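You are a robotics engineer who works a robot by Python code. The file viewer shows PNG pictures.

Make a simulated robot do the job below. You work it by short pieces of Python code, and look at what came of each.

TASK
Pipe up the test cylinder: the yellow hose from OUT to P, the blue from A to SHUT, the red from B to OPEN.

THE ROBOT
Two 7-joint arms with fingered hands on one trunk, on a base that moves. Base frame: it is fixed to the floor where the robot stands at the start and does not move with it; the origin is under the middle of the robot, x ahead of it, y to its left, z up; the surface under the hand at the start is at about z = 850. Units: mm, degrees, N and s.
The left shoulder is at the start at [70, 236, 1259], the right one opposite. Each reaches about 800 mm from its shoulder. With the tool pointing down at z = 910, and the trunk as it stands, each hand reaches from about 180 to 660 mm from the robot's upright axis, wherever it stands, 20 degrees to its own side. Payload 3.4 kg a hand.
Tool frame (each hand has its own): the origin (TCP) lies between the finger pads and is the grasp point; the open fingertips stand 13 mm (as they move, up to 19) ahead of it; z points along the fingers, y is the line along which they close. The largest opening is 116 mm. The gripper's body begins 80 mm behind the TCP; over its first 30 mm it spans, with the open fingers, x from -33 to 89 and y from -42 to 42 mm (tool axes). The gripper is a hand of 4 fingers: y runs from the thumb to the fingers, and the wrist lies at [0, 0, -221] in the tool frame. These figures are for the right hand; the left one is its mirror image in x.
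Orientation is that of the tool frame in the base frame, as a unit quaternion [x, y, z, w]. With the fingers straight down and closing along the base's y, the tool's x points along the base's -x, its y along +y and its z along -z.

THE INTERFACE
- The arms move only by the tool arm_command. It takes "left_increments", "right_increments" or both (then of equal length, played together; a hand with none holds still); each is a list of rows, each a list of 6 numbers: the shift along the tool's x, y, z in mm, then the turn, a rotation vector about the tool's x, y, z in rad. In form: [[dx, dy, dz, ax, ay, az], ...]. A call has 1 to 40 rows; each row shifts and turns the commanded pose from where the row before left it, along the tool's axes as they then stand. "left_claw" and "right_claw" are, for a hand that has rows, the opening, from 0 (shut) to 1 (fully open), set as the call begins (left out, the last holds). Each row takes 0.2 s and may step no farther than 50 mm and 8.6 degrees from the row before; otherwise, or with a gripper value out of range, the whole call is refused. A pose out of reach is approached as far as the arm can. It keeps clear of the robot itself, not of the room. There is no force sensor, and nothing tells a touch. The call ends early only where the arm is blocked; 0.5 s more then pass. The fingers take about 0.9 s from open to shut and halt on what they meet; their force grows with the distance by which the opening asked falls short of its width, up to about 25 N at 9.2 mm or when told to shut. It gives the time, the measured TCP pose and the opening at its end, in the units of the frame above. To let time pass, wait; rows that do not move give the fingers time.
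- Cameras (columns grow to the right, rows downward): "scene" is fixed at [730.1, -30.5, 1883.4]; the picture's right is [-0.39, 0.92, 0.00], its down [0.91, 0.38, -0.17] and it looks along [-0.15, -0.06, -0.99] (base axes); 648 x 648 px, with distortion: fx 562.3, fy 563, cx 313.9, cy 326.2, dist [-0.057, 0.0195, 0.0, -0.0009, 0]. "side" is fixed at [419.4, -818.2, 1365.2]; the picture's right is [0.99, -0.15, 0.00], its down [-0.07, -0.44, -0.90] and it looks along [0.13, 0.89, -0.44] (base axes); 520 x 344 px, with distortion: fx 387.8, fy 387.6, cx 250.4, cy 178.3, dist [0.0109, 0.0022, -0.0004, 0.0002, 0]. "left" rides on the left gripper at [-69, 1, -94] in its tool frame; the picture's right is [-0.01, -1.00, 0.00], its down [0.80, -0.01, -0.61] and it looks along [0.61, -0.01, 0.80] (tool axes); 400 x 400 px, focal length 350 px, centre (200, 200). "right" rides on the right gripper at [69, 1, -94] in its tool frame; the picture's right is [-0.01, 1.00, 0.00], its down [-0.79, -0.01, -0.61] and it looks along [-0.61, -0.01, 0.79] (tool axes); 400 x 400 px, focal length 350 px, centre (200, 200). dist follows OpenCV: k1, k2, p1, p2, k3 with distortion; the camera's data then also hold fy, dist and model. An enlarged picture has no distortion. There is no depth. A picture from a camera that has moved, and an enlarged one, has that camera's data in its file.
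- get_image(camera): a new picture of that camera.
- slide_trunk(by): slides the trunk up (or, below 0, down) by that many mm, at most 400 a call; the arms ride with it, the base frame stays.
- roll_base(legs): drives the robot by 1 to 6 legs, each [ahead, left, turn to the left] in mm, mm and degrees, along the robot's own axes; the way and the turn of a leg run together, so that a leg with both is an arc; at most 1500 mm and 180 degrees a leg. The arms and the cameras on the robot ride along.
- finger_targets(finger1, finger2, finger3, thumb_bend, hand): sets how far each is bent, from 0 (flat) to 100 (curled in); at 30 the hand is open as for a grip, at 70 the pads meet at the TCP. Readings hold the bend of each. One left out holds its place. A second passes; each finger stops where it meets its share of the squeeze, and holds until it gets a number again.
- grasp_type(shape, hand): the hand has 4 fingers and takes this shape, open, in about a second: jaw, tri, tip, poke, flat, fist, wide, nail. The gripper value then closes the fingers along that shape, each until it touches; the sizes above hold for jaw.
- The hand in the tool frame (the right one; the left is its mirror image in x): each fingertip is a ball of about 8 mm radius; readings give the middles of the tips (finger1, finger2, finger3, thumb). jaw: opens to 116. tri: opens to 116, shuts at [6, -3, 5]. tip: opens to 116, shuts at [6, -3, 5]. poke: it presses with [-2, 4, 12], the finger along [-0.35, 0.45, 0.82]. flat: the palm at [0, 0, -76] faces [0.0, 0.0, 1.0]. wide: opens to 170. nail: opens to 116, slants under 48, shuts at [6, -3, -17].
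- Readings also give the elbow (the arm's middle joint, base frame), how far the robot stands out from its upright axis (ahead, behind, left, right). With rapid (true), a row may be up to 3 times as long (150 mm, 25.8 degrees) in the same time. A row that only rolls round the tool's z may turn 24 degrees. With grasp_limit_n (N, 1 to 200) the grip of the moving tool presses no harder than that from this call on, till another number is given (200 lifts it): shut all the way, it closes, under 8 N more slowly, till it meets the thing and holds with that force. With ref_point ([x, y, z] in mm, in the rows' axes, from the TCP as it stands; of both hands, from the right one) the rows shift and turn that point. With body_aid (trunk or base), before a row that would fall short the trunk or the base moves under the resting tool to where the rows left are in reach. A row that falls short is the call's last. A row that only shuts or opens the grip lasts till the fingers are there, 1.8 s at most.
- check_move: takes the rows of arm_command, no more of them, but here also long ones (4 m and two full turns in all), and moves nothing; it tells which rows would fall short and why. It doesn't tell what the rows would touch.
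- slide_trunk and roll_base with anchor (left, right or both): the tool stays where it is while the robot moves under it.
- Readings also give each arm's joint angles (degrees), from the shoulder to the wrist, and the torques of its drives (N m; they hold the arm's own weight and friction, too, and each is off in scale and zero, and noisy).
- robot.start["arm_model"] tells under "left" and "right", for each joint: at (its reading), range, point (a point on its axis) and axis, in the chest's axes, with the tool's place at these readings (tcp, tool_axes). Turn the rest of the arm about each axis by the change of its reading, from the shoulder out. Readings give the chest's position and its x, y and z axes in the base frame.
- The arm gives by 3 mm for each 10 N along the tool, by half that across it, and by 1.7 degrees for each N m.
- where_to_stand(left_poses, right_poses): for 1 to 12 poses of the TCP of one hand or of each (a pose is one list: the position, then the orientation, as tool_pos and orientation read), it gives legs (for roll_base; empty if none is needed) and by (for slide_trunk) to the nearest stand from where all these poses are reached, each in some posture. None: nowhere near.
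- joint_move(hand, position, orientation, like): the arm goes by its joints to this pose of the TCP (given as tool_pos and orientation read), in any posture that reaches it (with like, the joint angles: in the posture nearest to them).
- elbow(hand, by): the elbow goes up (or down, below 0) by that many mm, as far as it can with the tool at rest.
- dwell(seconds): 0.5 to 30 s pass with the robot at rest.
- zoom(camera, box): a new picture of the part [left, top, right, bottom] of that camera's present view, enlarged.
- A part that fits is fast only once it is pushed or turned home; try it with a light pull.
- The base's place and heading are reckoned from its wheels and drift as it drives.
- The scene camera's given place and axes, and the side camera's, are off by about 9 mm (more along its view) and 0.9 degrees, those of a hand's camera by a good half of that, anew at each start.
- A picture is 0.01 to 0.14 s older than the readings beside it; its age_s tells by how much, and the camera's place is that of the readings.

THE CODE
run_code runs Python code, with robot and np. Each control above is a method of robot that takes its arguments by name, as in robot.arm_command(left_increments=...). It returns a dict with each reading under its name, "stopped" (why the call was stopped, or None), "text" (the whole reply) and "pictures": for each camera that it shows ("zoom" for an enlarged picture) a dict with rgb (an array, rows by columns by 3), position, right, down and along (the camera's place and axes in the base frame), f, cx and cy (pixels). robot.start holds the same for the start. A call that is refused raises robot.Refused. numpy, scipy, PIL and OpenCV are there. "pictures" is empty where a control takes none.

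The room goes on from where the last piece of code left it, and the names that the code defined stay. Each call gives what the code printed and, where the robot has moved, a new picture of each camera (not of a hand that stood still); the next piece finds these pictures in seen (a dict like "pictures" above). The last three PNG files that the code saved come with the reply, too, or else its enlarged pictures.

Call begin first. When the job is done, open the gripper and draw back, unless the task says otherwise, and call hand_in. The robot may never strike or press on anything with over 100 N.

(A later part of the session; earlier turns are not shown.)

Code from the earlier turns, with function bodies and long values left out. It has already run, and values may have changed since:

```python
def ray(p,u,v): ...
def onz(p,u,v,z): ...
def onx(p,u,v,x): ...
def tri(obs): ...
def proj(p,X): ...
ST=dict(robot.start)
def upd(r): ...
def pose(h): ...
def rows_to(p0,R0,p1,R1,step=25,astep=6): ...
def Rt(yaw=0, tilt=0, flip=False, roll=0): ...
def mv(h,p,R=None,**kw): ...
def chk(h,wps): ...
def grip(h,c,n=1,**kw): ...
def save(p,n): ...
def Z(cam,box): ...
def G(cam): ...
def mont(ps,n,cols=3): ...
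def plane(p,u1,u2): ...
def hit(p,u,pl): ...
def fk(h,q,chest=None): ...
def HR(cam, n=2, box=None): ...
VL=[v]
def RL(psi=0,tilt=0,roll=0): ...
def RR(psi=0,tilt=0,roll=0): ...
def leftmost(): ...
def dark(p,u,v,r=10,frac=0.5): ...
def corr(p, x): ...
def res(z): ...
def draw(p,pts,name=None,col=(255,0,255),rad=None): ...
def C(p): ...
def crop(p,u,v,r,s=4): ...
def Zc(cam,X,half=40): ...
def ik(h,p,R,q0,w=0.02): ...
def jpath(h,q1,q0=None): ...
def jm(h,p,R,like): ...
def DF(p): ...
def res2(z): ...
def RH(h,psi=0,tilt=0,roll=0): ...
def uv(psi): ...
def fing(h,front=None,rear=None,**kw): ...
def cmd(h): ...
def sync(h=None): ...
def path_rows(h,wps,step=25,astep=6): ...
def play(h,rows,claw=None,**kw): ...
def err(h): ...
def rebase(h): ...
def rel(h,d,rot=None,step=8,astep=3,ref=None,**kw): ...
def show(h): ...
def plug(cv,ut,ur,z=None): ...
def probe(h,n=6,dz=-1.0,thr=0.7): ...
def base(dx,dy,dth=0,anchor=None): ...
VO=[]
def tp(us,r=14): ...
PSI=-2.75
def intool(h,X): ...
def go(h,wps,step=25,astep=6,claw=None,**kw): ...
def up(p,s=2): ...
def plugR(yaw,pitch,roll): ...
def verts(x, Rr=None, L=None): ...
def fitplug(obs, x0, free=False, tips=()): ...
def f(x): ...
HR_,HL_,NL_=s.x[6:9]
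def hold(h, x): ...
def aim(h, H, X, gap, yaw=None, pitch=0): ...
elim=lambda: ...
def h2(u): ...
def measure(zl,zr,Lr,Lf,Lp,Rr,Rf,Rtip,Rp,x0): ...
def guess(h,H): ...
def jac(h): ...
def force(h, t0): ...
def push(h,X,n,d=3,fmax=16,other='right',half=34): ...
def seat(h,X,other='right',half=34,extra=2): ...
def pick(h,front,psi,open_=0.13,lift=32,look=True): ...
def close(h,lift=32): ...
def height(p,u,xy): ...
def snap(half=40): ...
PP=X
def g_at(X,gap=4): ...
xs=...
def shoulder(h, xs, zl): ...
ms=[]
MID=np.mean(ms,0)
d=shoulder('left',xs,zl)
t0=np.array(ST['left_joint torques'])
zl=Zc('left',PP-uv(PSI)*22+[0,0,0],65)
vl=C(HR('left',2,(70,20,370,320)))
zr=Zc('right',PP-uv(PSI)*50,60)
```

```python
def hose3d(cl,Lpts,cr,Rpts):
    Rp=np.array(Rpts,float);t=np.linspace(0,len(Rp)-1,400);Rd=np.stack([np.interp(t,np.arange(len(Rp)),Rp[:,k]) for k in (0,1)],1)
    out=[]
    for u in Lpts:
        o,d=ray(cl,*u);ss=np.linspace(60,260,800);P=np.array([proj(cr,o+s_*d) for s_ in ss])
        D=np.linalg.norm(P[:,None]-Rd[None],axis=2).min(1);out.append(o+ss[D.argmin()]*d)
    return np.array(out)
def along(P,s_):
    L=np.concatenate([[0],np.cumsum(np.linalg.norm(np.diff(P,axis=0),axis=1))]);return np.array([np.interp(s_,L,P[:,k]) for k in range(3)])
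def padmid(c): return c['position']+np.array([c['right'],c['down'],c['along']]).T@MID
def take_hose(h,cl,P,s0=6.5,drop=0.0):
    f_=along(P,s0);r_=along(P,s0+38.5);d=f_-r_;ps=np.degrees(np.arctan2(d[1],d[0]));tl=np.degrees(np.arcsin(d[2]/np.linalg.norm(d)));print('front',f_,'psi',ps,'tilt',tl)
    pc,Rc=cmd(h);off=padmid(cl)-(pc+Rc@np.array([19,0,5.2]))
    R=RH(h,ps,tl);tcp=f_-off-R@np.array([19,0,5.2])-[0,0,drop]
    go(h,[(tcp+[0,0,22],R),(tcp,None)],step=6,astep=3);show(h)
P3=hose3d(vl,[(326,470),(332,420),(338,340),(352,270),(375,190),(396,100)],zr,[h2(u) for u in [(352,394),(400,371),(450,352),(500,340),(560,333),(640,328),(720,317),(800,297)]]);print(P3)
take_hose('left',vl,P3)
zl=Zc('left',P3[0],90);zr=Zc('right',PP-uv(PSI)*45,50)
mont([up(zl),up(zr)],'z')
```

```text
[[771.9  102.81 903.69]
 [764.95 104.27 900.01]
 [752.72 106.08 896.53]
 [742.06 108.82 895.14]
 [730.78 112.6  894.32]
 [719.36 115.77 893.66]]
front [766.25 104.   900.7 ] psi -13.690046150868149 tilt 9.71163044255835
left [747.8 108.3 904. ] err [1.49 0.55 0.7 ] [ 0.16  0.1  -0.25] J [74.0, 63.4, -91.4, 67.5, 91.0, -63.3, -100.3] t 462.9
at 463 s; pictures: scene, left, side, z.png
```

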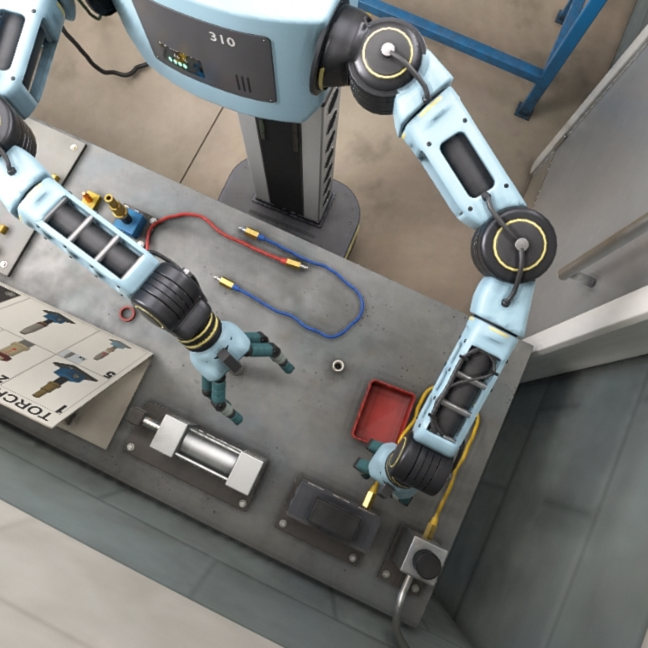

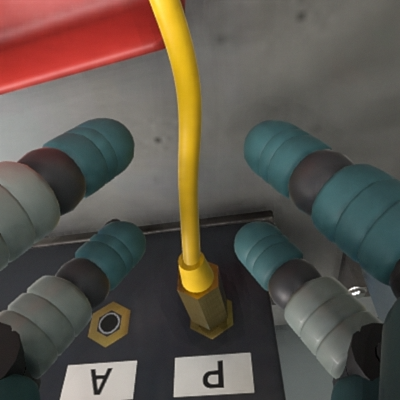

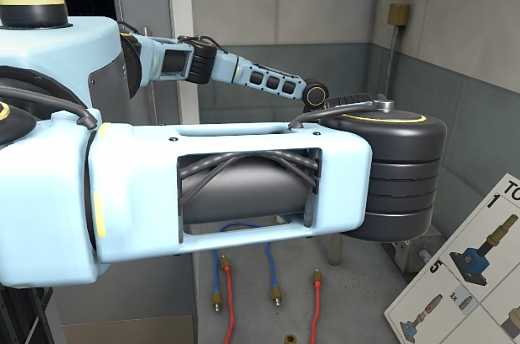

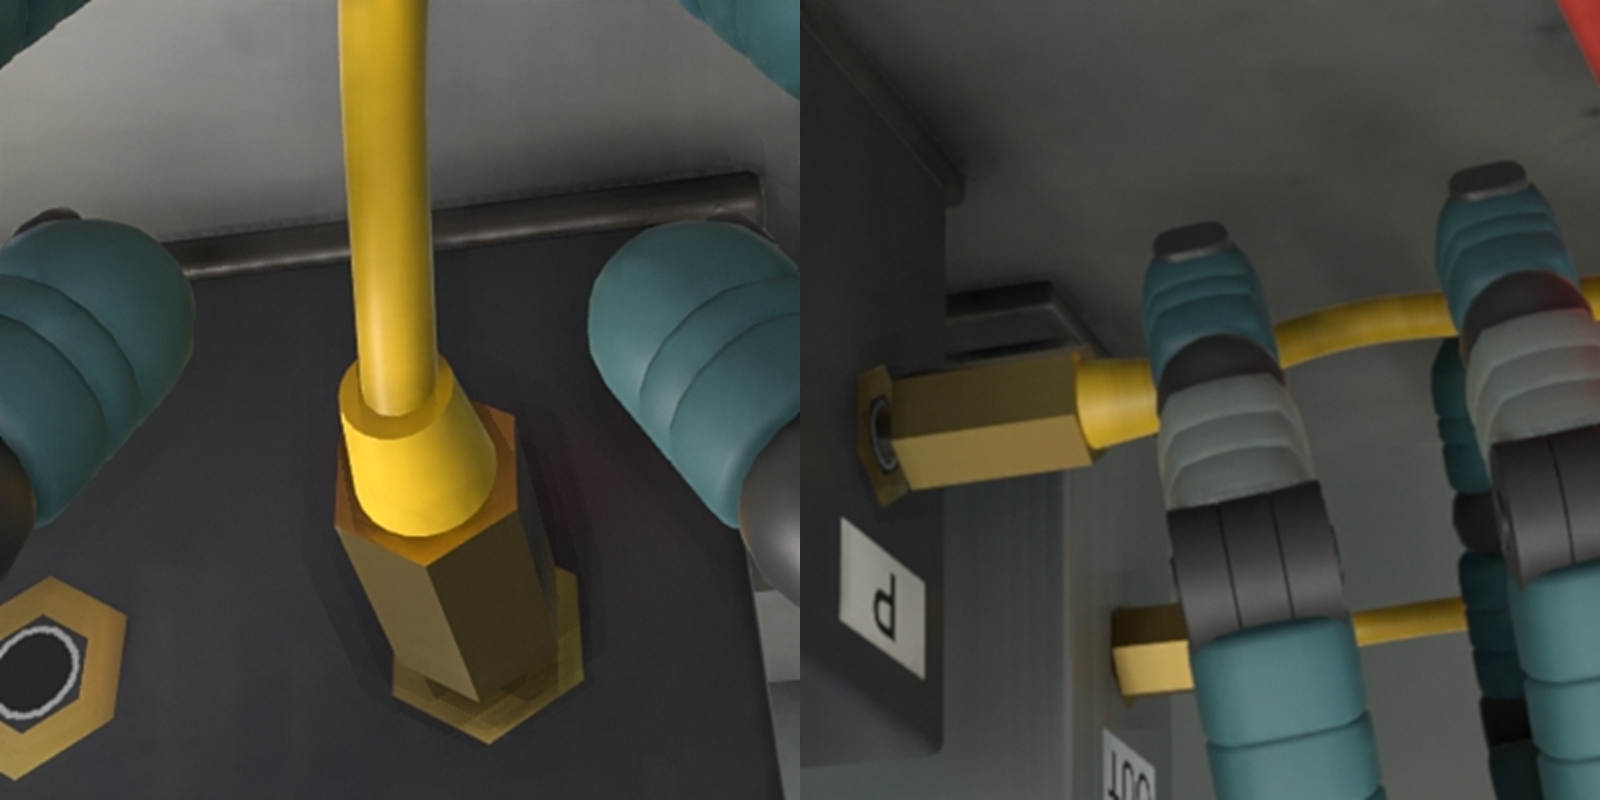

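```python
grip('left',0.12,1)
t0=np.array(ST['left_joint torques'])
r=grip('left',0,1,grasp_limit_n=18);print(r['left_fingertips'],force('left',t0))
def line_up(h,tilt=-3):
    pc,Rc=cmd(h);Jp=pc+Rc@np.array([25.5,0,4]);R=RH(h,PSI,tilt)
    mv(h,Jp-R@np.array([25.5,0,4]),R,step=3,astep=2.5);print('lined up',force(h,t0))
line_up('left')
zl=Zc('left',P3[0],90);zr=Zc('right',PP-uv(PSI)*45,50)
mont([up(zl),up(zr)],'z')
```

```text
[[-18.4, 10.8, 6.2], [18.9, 8.9, 6.1], [19.5, -9.6, 7.1], [-18.0, -8.5, 5.2]] [ 1.04 -0.41 -3.1 ]
lined up [-0.18 -0.26 -1.13]
at 467 s; pictures: scene, left, side, z.png
```

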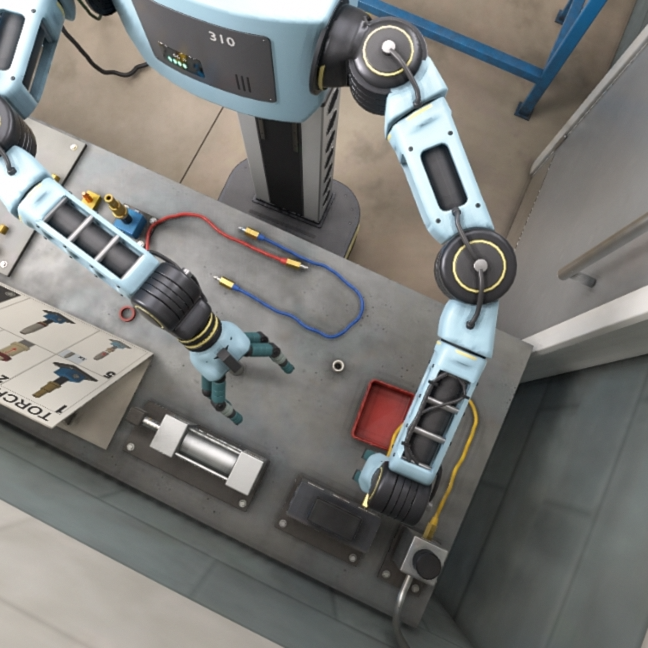

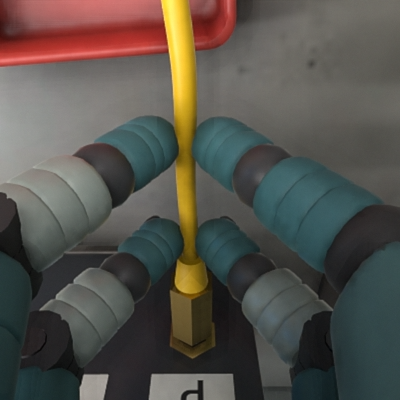

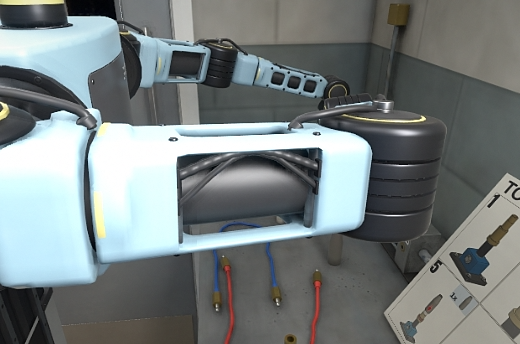

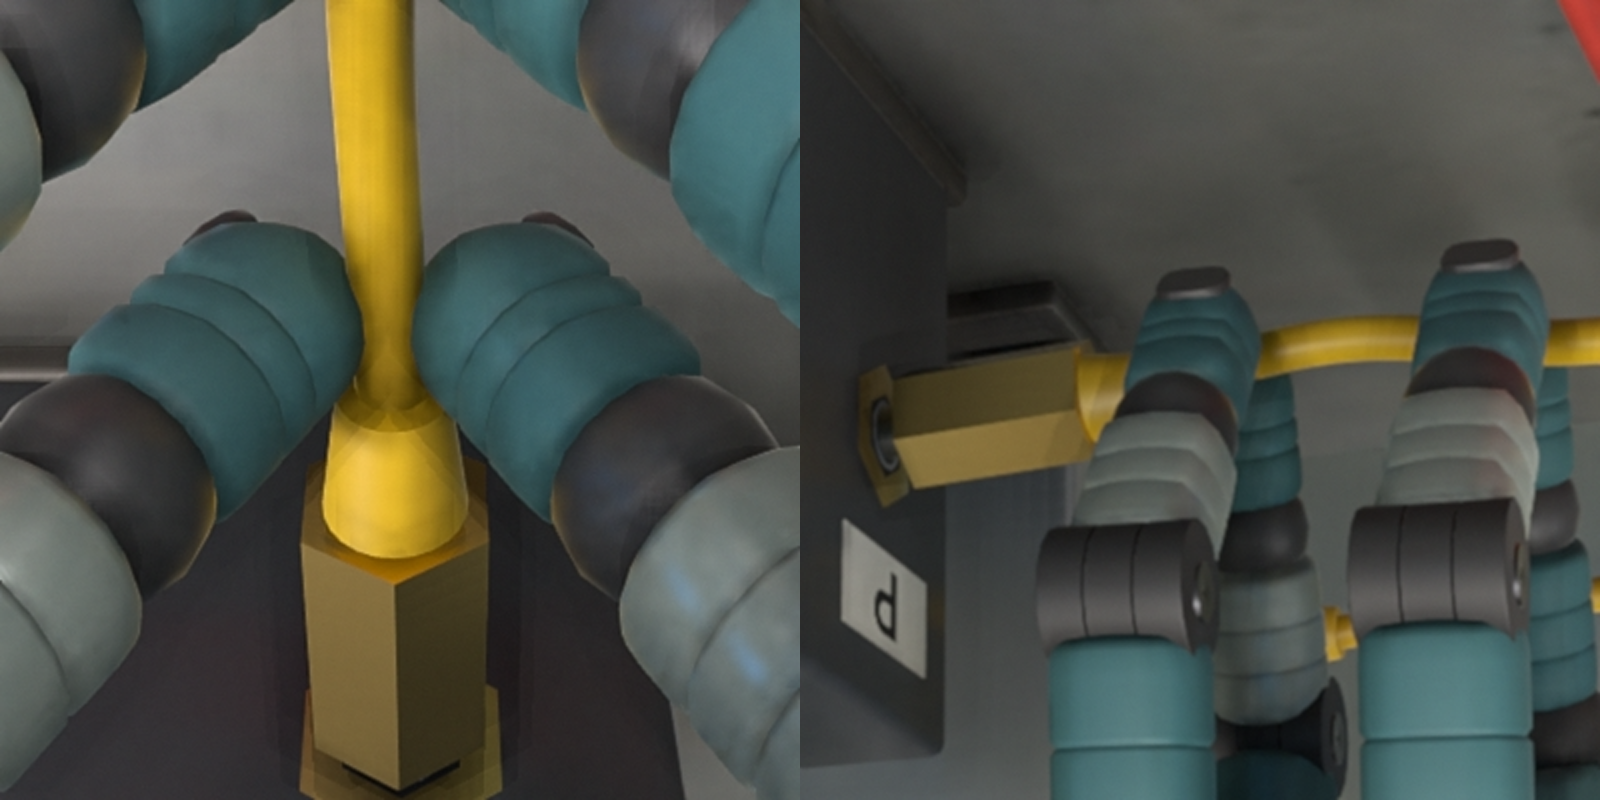

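```python
rel('left',[0,0,1.7]);print(force('left',t0))
push('left',PP,5,half=36,fmax=15)
```

```text
[0.62 0.31 0.87]
0 [-1.95  1.59 -0.29] [ 5.38  0.11 -0.04]
1 [-4.25  1.23  0.71] [10.95  0.19 -0.25]
2 [-4.65  2.18  1.11] [15.2  -0.36  1.74]
at 470 s; pictures: scene, side, z.png
```

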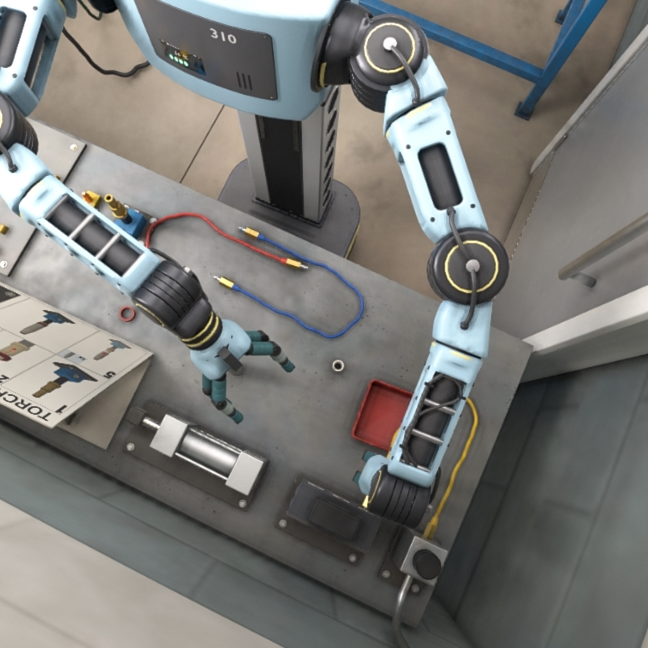

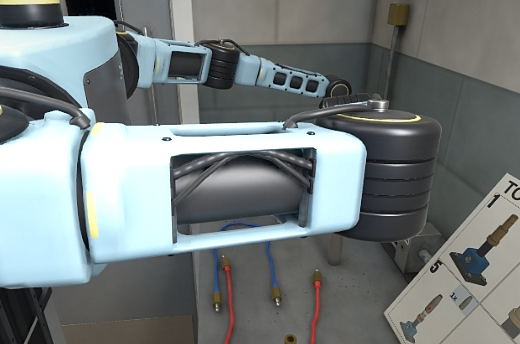

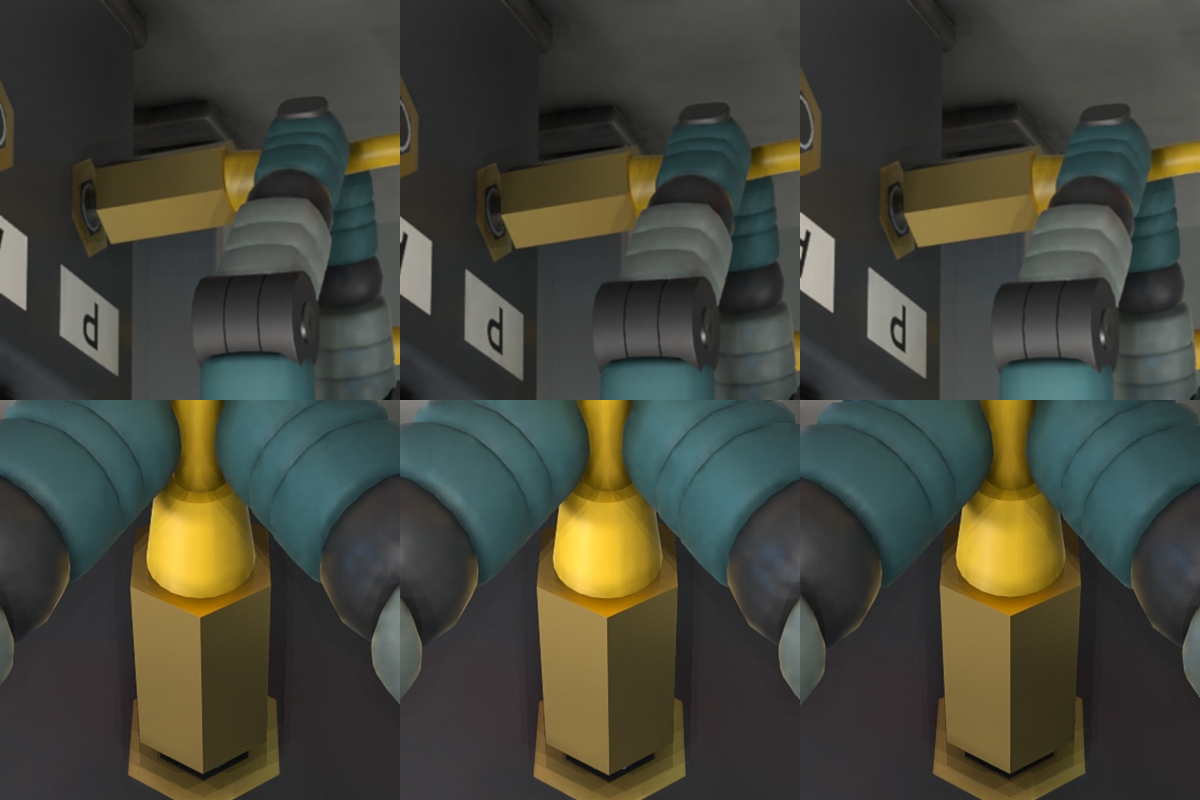

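```python
push('left',PP,4,d=1.5,half=36,fmax=22)
```

```text
0 [-3.94  1.55  0.51] [13.69 -0.5   0.32]
1 [-5.24  1.82  0.81] [14.46 -0.69 -0.14]
2 [-5.74  1.19  1.01] [17.4   0.   -0.12]
3 [-6.94  1.46  1.11] [20.9   0.91  0.86]
at 472 s; pictures: scene, left, side, z.png
```

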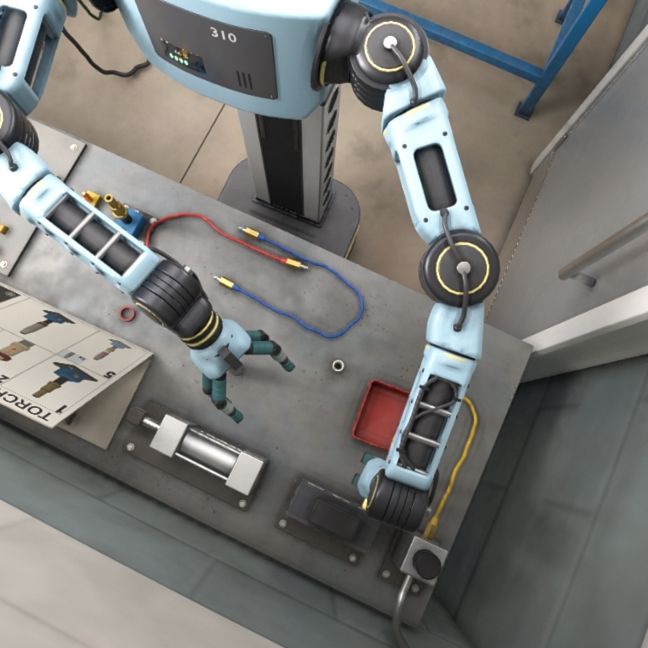

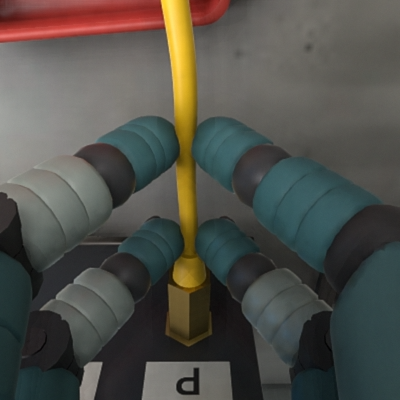

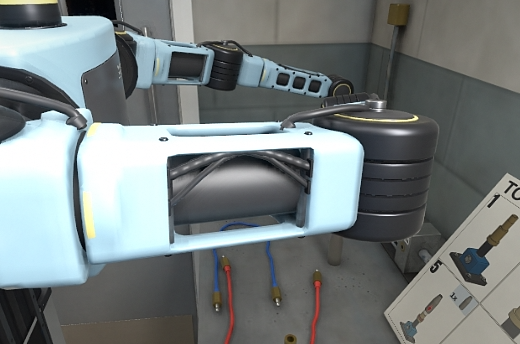

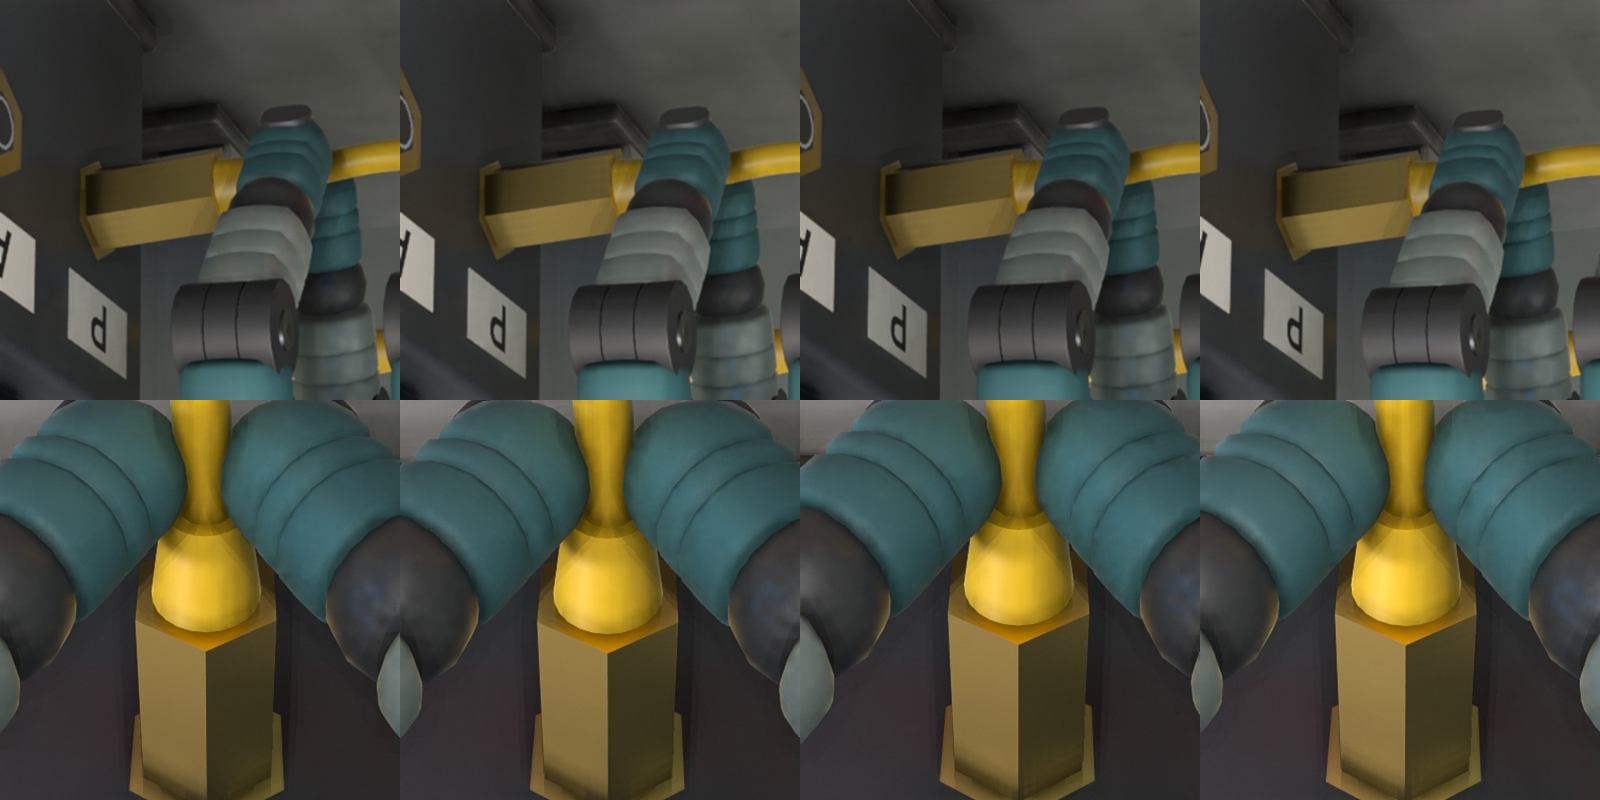

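```python
def seat(h,X,other='right',half=34):
    ims=[];F=force(h,t0)
    for i in range(14):
        rel(h,-uv(PSI)*(2.5 if F[0]>5 else 1.2));F=force(h,t0)
        if F[0]<-3.2:break
    print('pull',F);ims.append(Zc(other,X-uv(PSI)*22,half))
    rel(h,uv(PSI)*(-F[0]*0.45+0.5));print('rest',force(h,t0))
    grip(h,0.14,2,grasp_limit_n=200);rel(h,[-3,0,40],step=10);rel(h,[-20,0,50],step=15)
    ims.append(Zc(other,X-uv(PSI)*22,half));ims.append(Zc(h,X-uv(PSI)*22,60))
    mont(ims,'z',4)
seat('left',PP,half=36)
```

```text
pull [-3.6  -0.82 -0.38]
rest [-2.89 -0.34 -0.41]
at 480 s; pictures: scene, left, side, z.png
```

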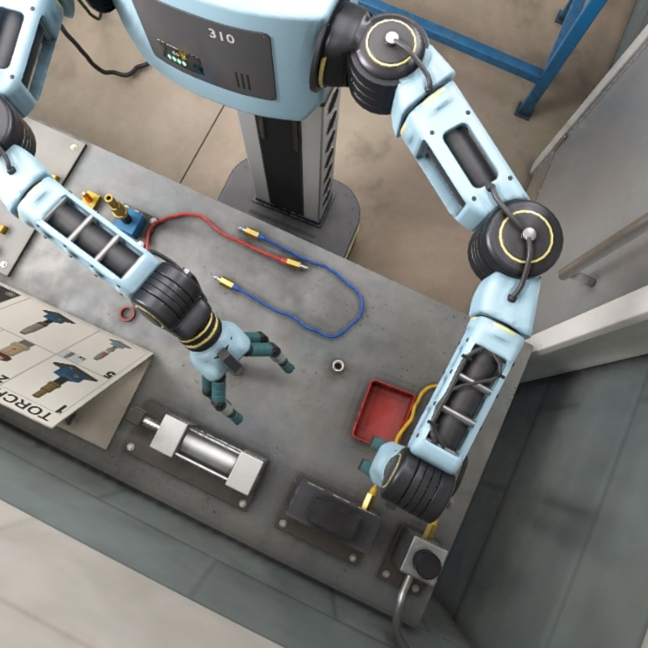

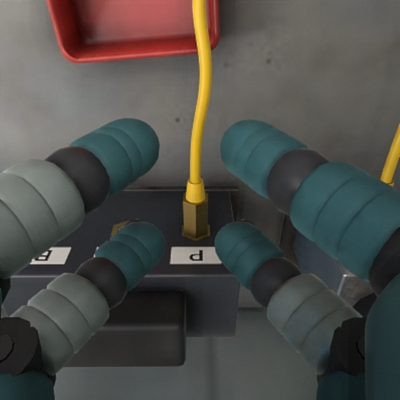

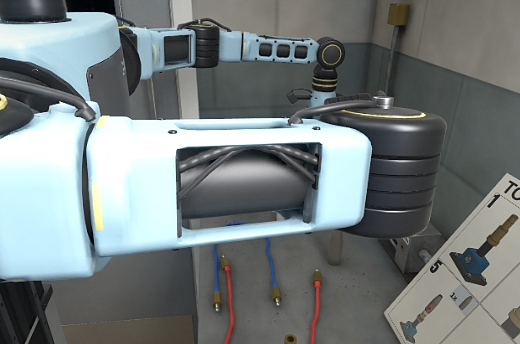

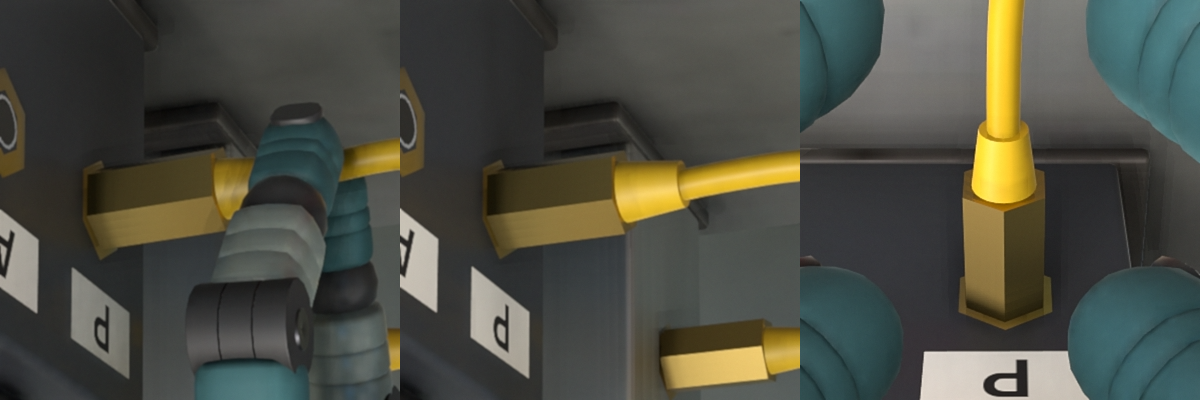

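```python
go('right',[([660,-260,1110],RR(55,15)),([650,-410,1150],RR(30,0))],claw=0.3);show('right');print(ST['right_elbow'])
go('left',[([680,40,1050],RL(-30)),([580,-130,1030],RL(-75)),([545,-225,940],RL(-90))],claw=0.3);show('left');print(ST['left_elbow'])
v=HR('left',2);save(v,'z')
```

```text
right [ 648.5 -409.6 1149.2] err [-1.5  0.4 -0.8] [ 0.17 -0.19  0.27] J [109.8, 25.6, -93.6, 96.5, -72.0, 92.7, 130.6] t 484.3
[517.0, -688.5, 1347.7]
left [ 542.8 -225.   942.3] err [-2.2 -0.   2.3] [-0.24  0.08 -0.16] J [74.0, 50.3, -93.8, 129.4, 71.8, -83.9, -99.8] t 493.9
[462.4, 67.7, 1204.4]
at 494 s; pictures: scene, right, left, side, z.png
```

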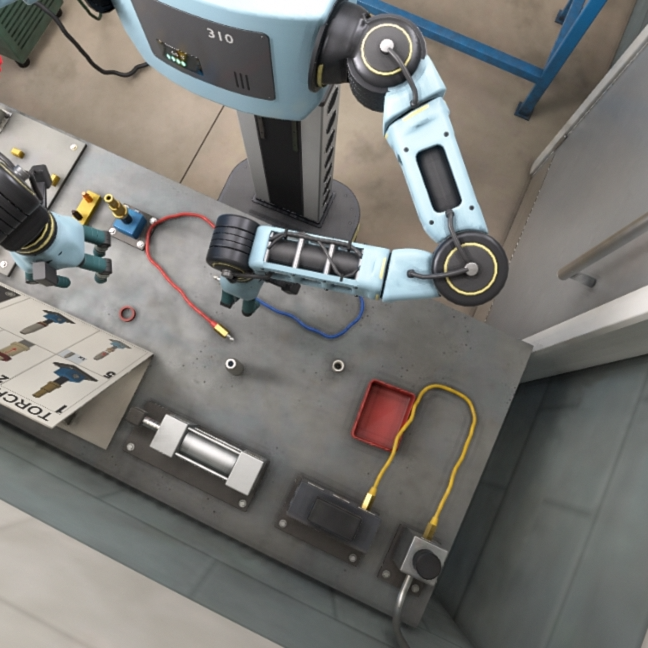

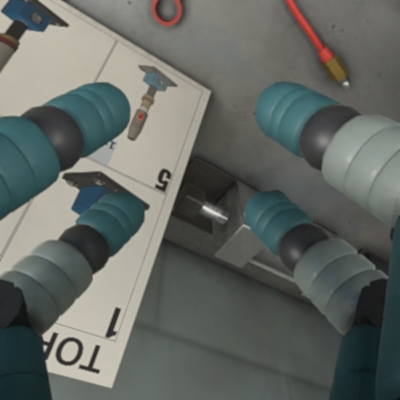

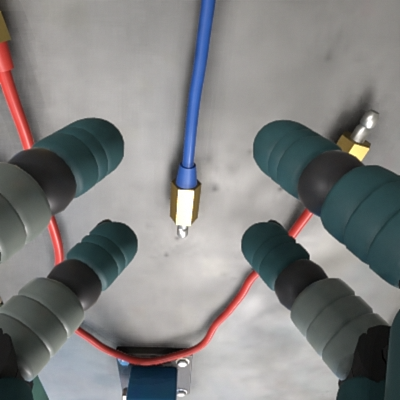

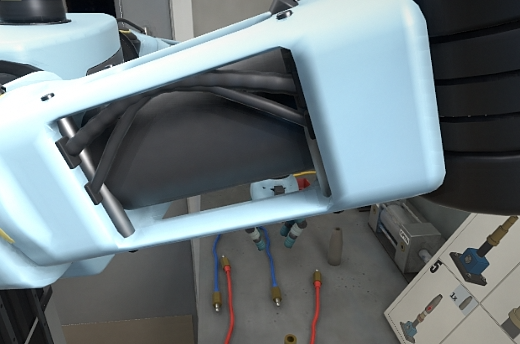

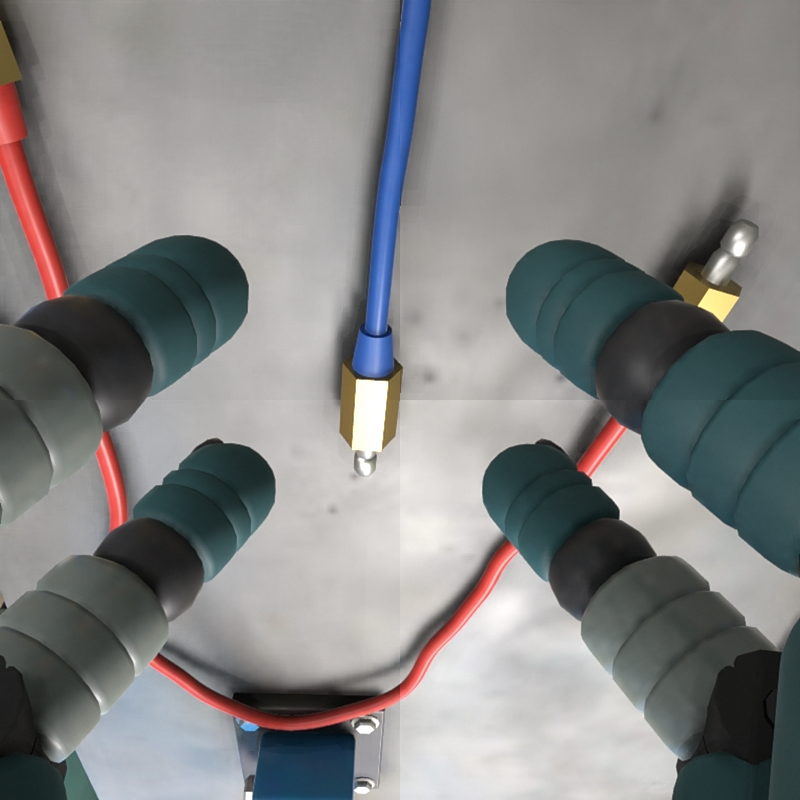

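```python
ZP=857.3
cv=C(v);tip,psp=plug(cv,(363,478),(375,333));J=onz(cv,375,333,ZP)
hp=np.array([J]+[onz(cv,*u,z_) for u,z_ in [((380,270),856),((388,190),855),((398,120),854)]]);print(hp)
f_=along(hp,6.5);r_=along(hp,44.5);d=f_-r_;psi=np.degrees(np.arctan2(d[1],d[0]));print(psi)
def hover(h,cl,front,psi,open_=0.13):
    pc,Rc=cmd(h);off=padmid(cl)-(pc+Rc@np.array([19,0,5.2]));print('off',off)
    R=RH(h,psi);tcp=np.array(front)-off-uv(psi)*19
    grip(h,open_,1,grasp_limit_n=200)
    go(h,[([tcp[0],tcp[1],max(cmd(h)[0][2]-20,890)],R),([tcp[0],tcp[1],885],None)],step=15)
    mv(h,[tcp[0],tcp[1],869-off[2]*0.5],None,step=7);show(h)
    v=C(HR(h,2,(90,80,290,280)));save(v,'z');return v
v=hover('left',cv,f_,psi)
```

```text
tip [ 535.18 -318.7   857.3 ] len 55.6 psi -94.9
[[ 539.89 -263.28  857.3 ]
 [ 541.44 -244.75  856.  ]
 [ 543.58 -223.73  855.  ]
 [ 545.93 -207.57  854.  ]]
-95.79034433564964
off [-2.15  0.    2.69]
left [ 544.1 -236.3  868. ] err [-0.4   1.62  0.34] [-0.09 -0.08 -0.21] J [67.0, 44.7, -99.8, 120.8, 61.8, -76.9, -105.0] t 497.9
at 498 s; pictures: scene, left, side, z.png
```

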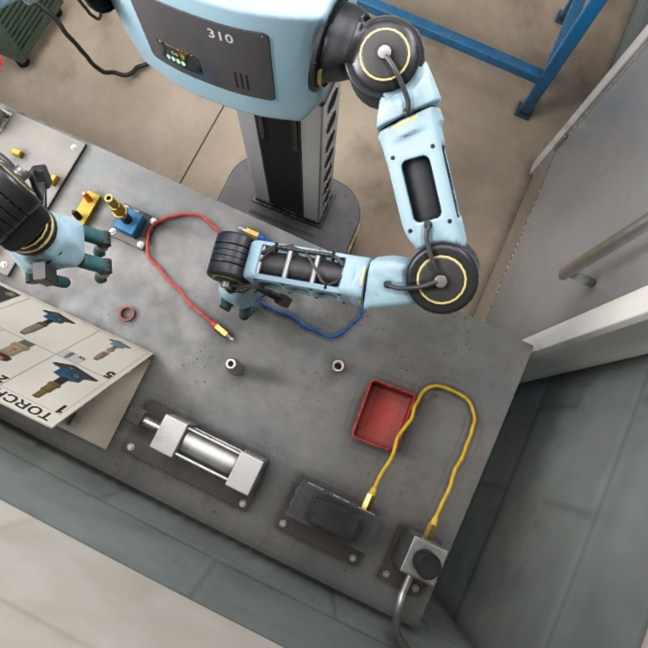

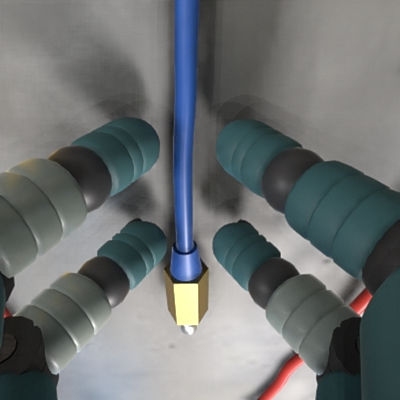

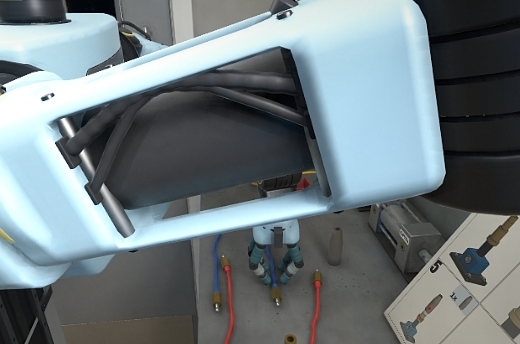

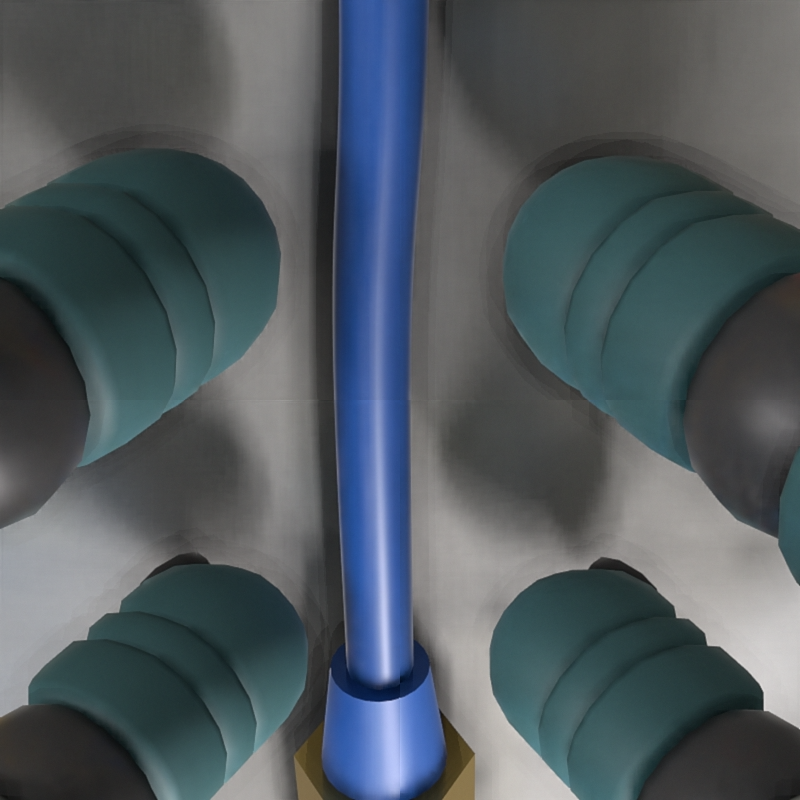

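```python
def trim(h,cl,uJ,uR,s0=6.5,zj=None):
    # heights are taken relative to the pads, which are 'gap' above their touch-down height
    pm=padmid(cl);gap=pose(h)[0][2]-863.7;zj=pm[2]-gap-2.0
    Jp=onz(cl,*uJ,zj);Rp=onz(cl,*uR,zj-2);d=Jp-Rp;ps=np.degrees(np.arctan2(d[1],d[0]))
    pc,Rc=cmd(h);p0=np.degrees(np.arctan2(Rc[1,0],Rc[0,0]));sh=Jp-uv(ps)*s0-pm;sh[2]=0
    dps=(ps-p0+180)%360-180;print('shift',sh,'turn',round(dps,1))
    rel(h,sh,rot=[0,0,dps],ref=pc+Rc@np.array([19,0,5]),step=4)
trim('left',v,(380,670),(376,230))
rel('left',[0,0,-2])
close('left',40)
```

```text
shift [-1.91 -0.08  0.  ] turn -0.6
864.7 [ 543.9 -236.5  863.1] [ 1.11  1.52 -1.56] 8.91
863.7 [ 543.9 -236.4  863. ] [ 1.11  1.62 -0.66] 8.85
862.7 [ 543.9 -236.5  862.8] [1.11 1.52 0.14] 8.08
[[-18.7, 9.9, 6.0], [18.4, 9.0, 5.9], [18.8, -10.3, 6.1], [-18.1, -7.6, 6.7]] 7.67 [0.11 0.82 2.44]
[[-18.7, 9.9, 6.0], [19.5, 8.8, 6.4], [18.8, -10.3, 6.1], [-19.0, -7.2, 6.3]]
[[-18.7, 8.7, 6.1], [19.5, 8.8, 6.4], [18.8, -10.3, 6.1], [-19.0, -7.2, 6.3]]
at 504 s; pictures: scene, left, side, z.png
```

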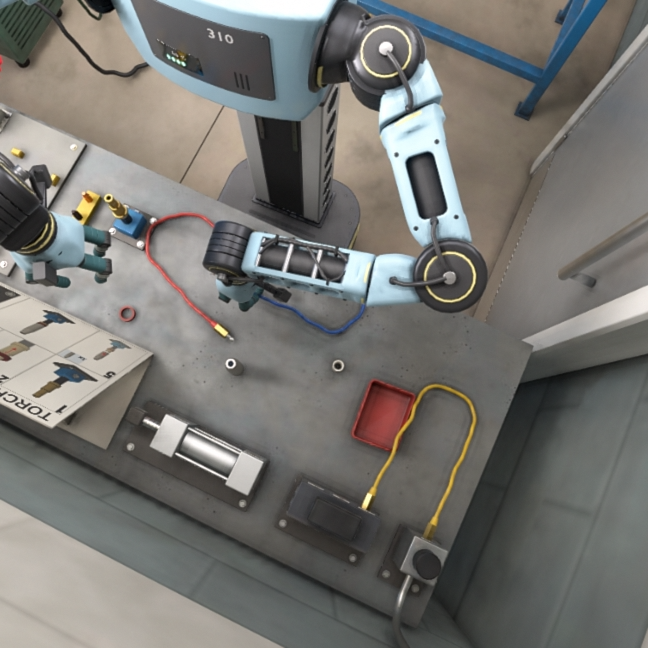

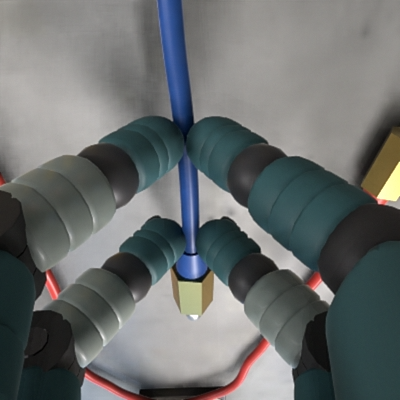

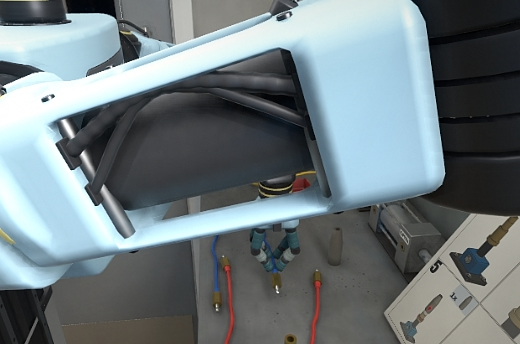

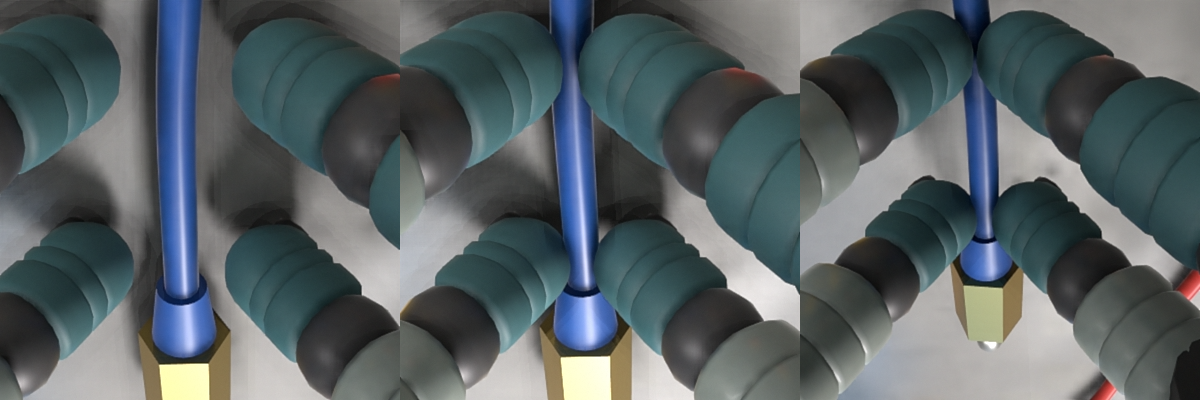

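```python
go('left',[([550,-200,1000],RL(-85)),([560,-120,1130],RL(-60)),([570,-30,1170],RL(-30))],step=12,astep=4);show('left');print(ST['left_elbow'])
a=Zc('scene',[520,-100,850],120);save(a,'z')
```

```text
left [ 569.6  -27.3 1168.4] err [-0.4  2.7 -1.6] [-0.22  0.06 -0.74] J [98.1, 80.9, -72.4, 120.7, 104.9, -111.0, -77.9] t 514.5
[343.1, 140.7, 1276.0]
at 514 s; pictures: scene, left, side, z.png
```

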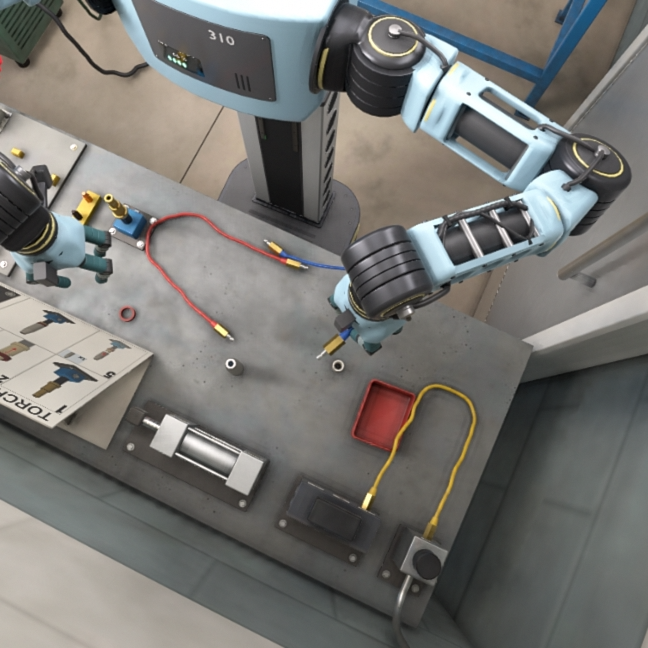

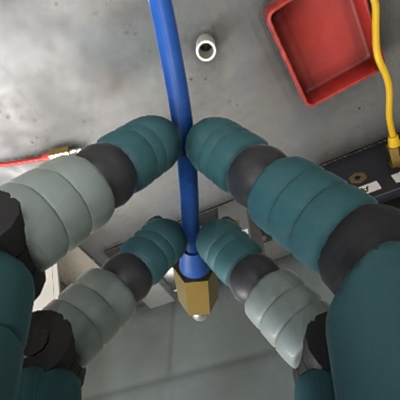

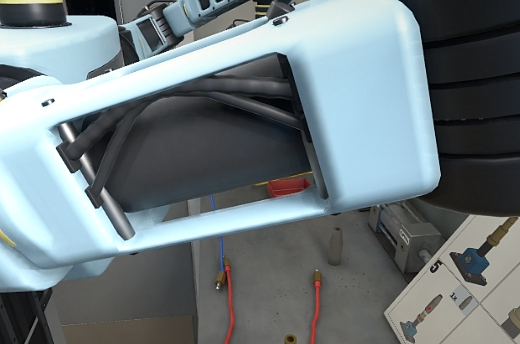

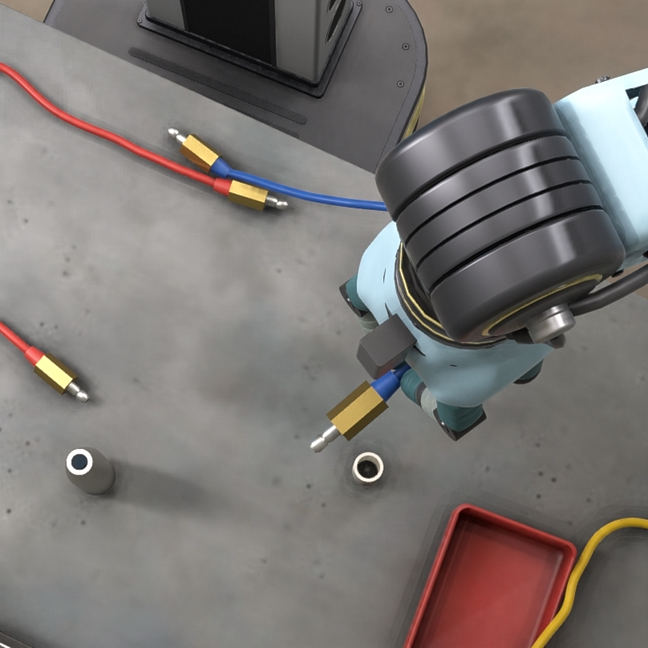

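```python
go('left',[([610,50,1170],RL(-5)),([640,110,1170],RL(15))],step=10,astep=4);show('left');print(ST['left_elbow'])
a=Zc('scene',[520,-60,850],120);save(a,'z')
```

```text
left [ 641.3  109.5 1169.7] err [ 1.3 -0.5 -0.3] [-0.01  0.11 -0.52] J [93.7, 78.2, -71.4, 89.8, 90.7, -112.2, -63.7] t 521.7
[354.1, 139.8, 1274.5]
at 522 s; pictures: scene, left, side, z.png
```

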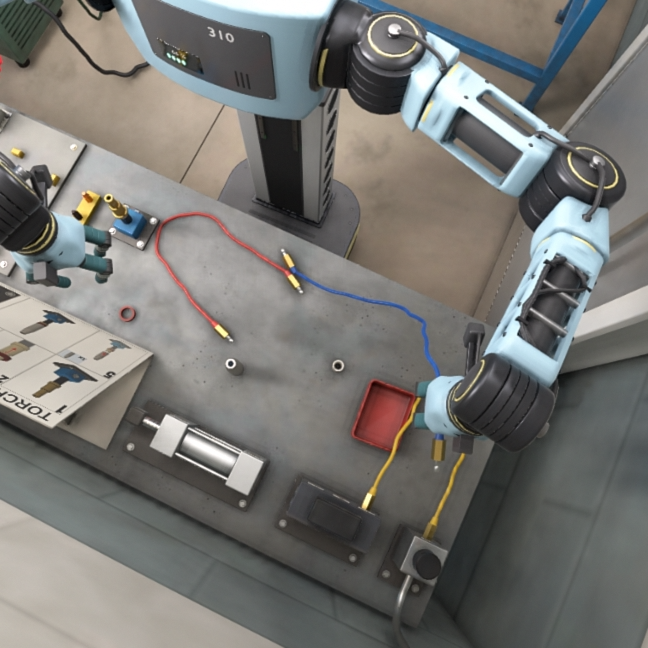

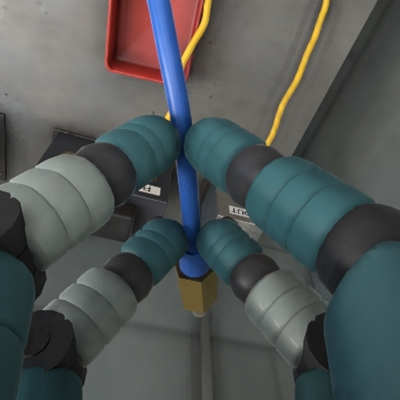

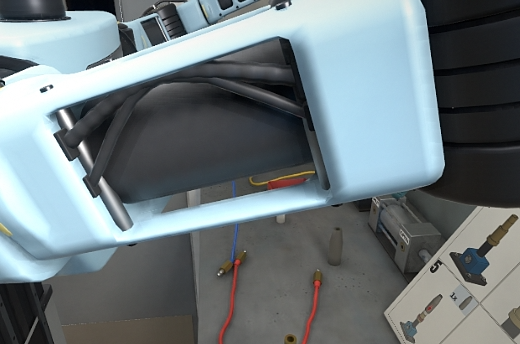

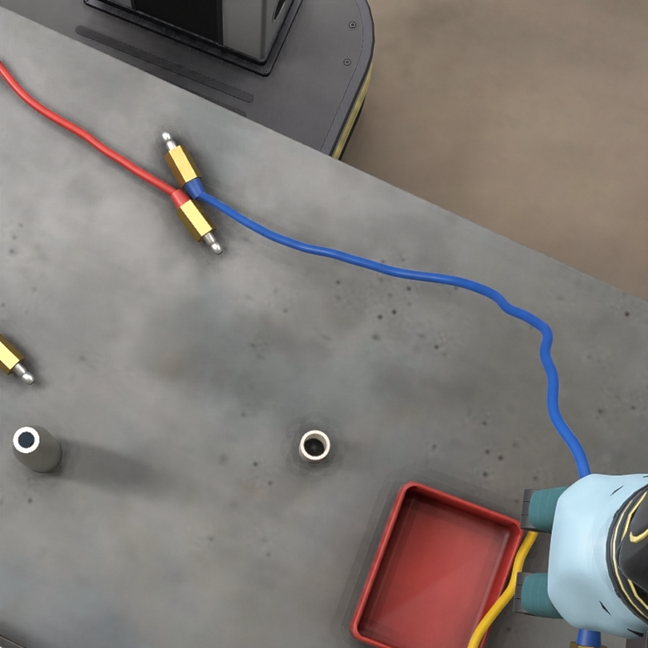

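```python
go('left',[([630,85,1050],RL(8)),([680,62,990],RL(PSI,3))],step=10,astep=4);show('left');print(ST['left_elbow'])
a=Zc('scene',[560,-40,850],120);save(a,'z')
```

```text
left [680.2  63.2 990.9] err [0.2 1.2 0.9] [-0.26  0.02 -0.35] J [74.1, 75.1, -79.7, 94.1, 84.9, -82.1, -74.2] t 533.2
[372.5, 135.9, 1241.9]
at 533 s; pictures: scene, left, side, z.png
```

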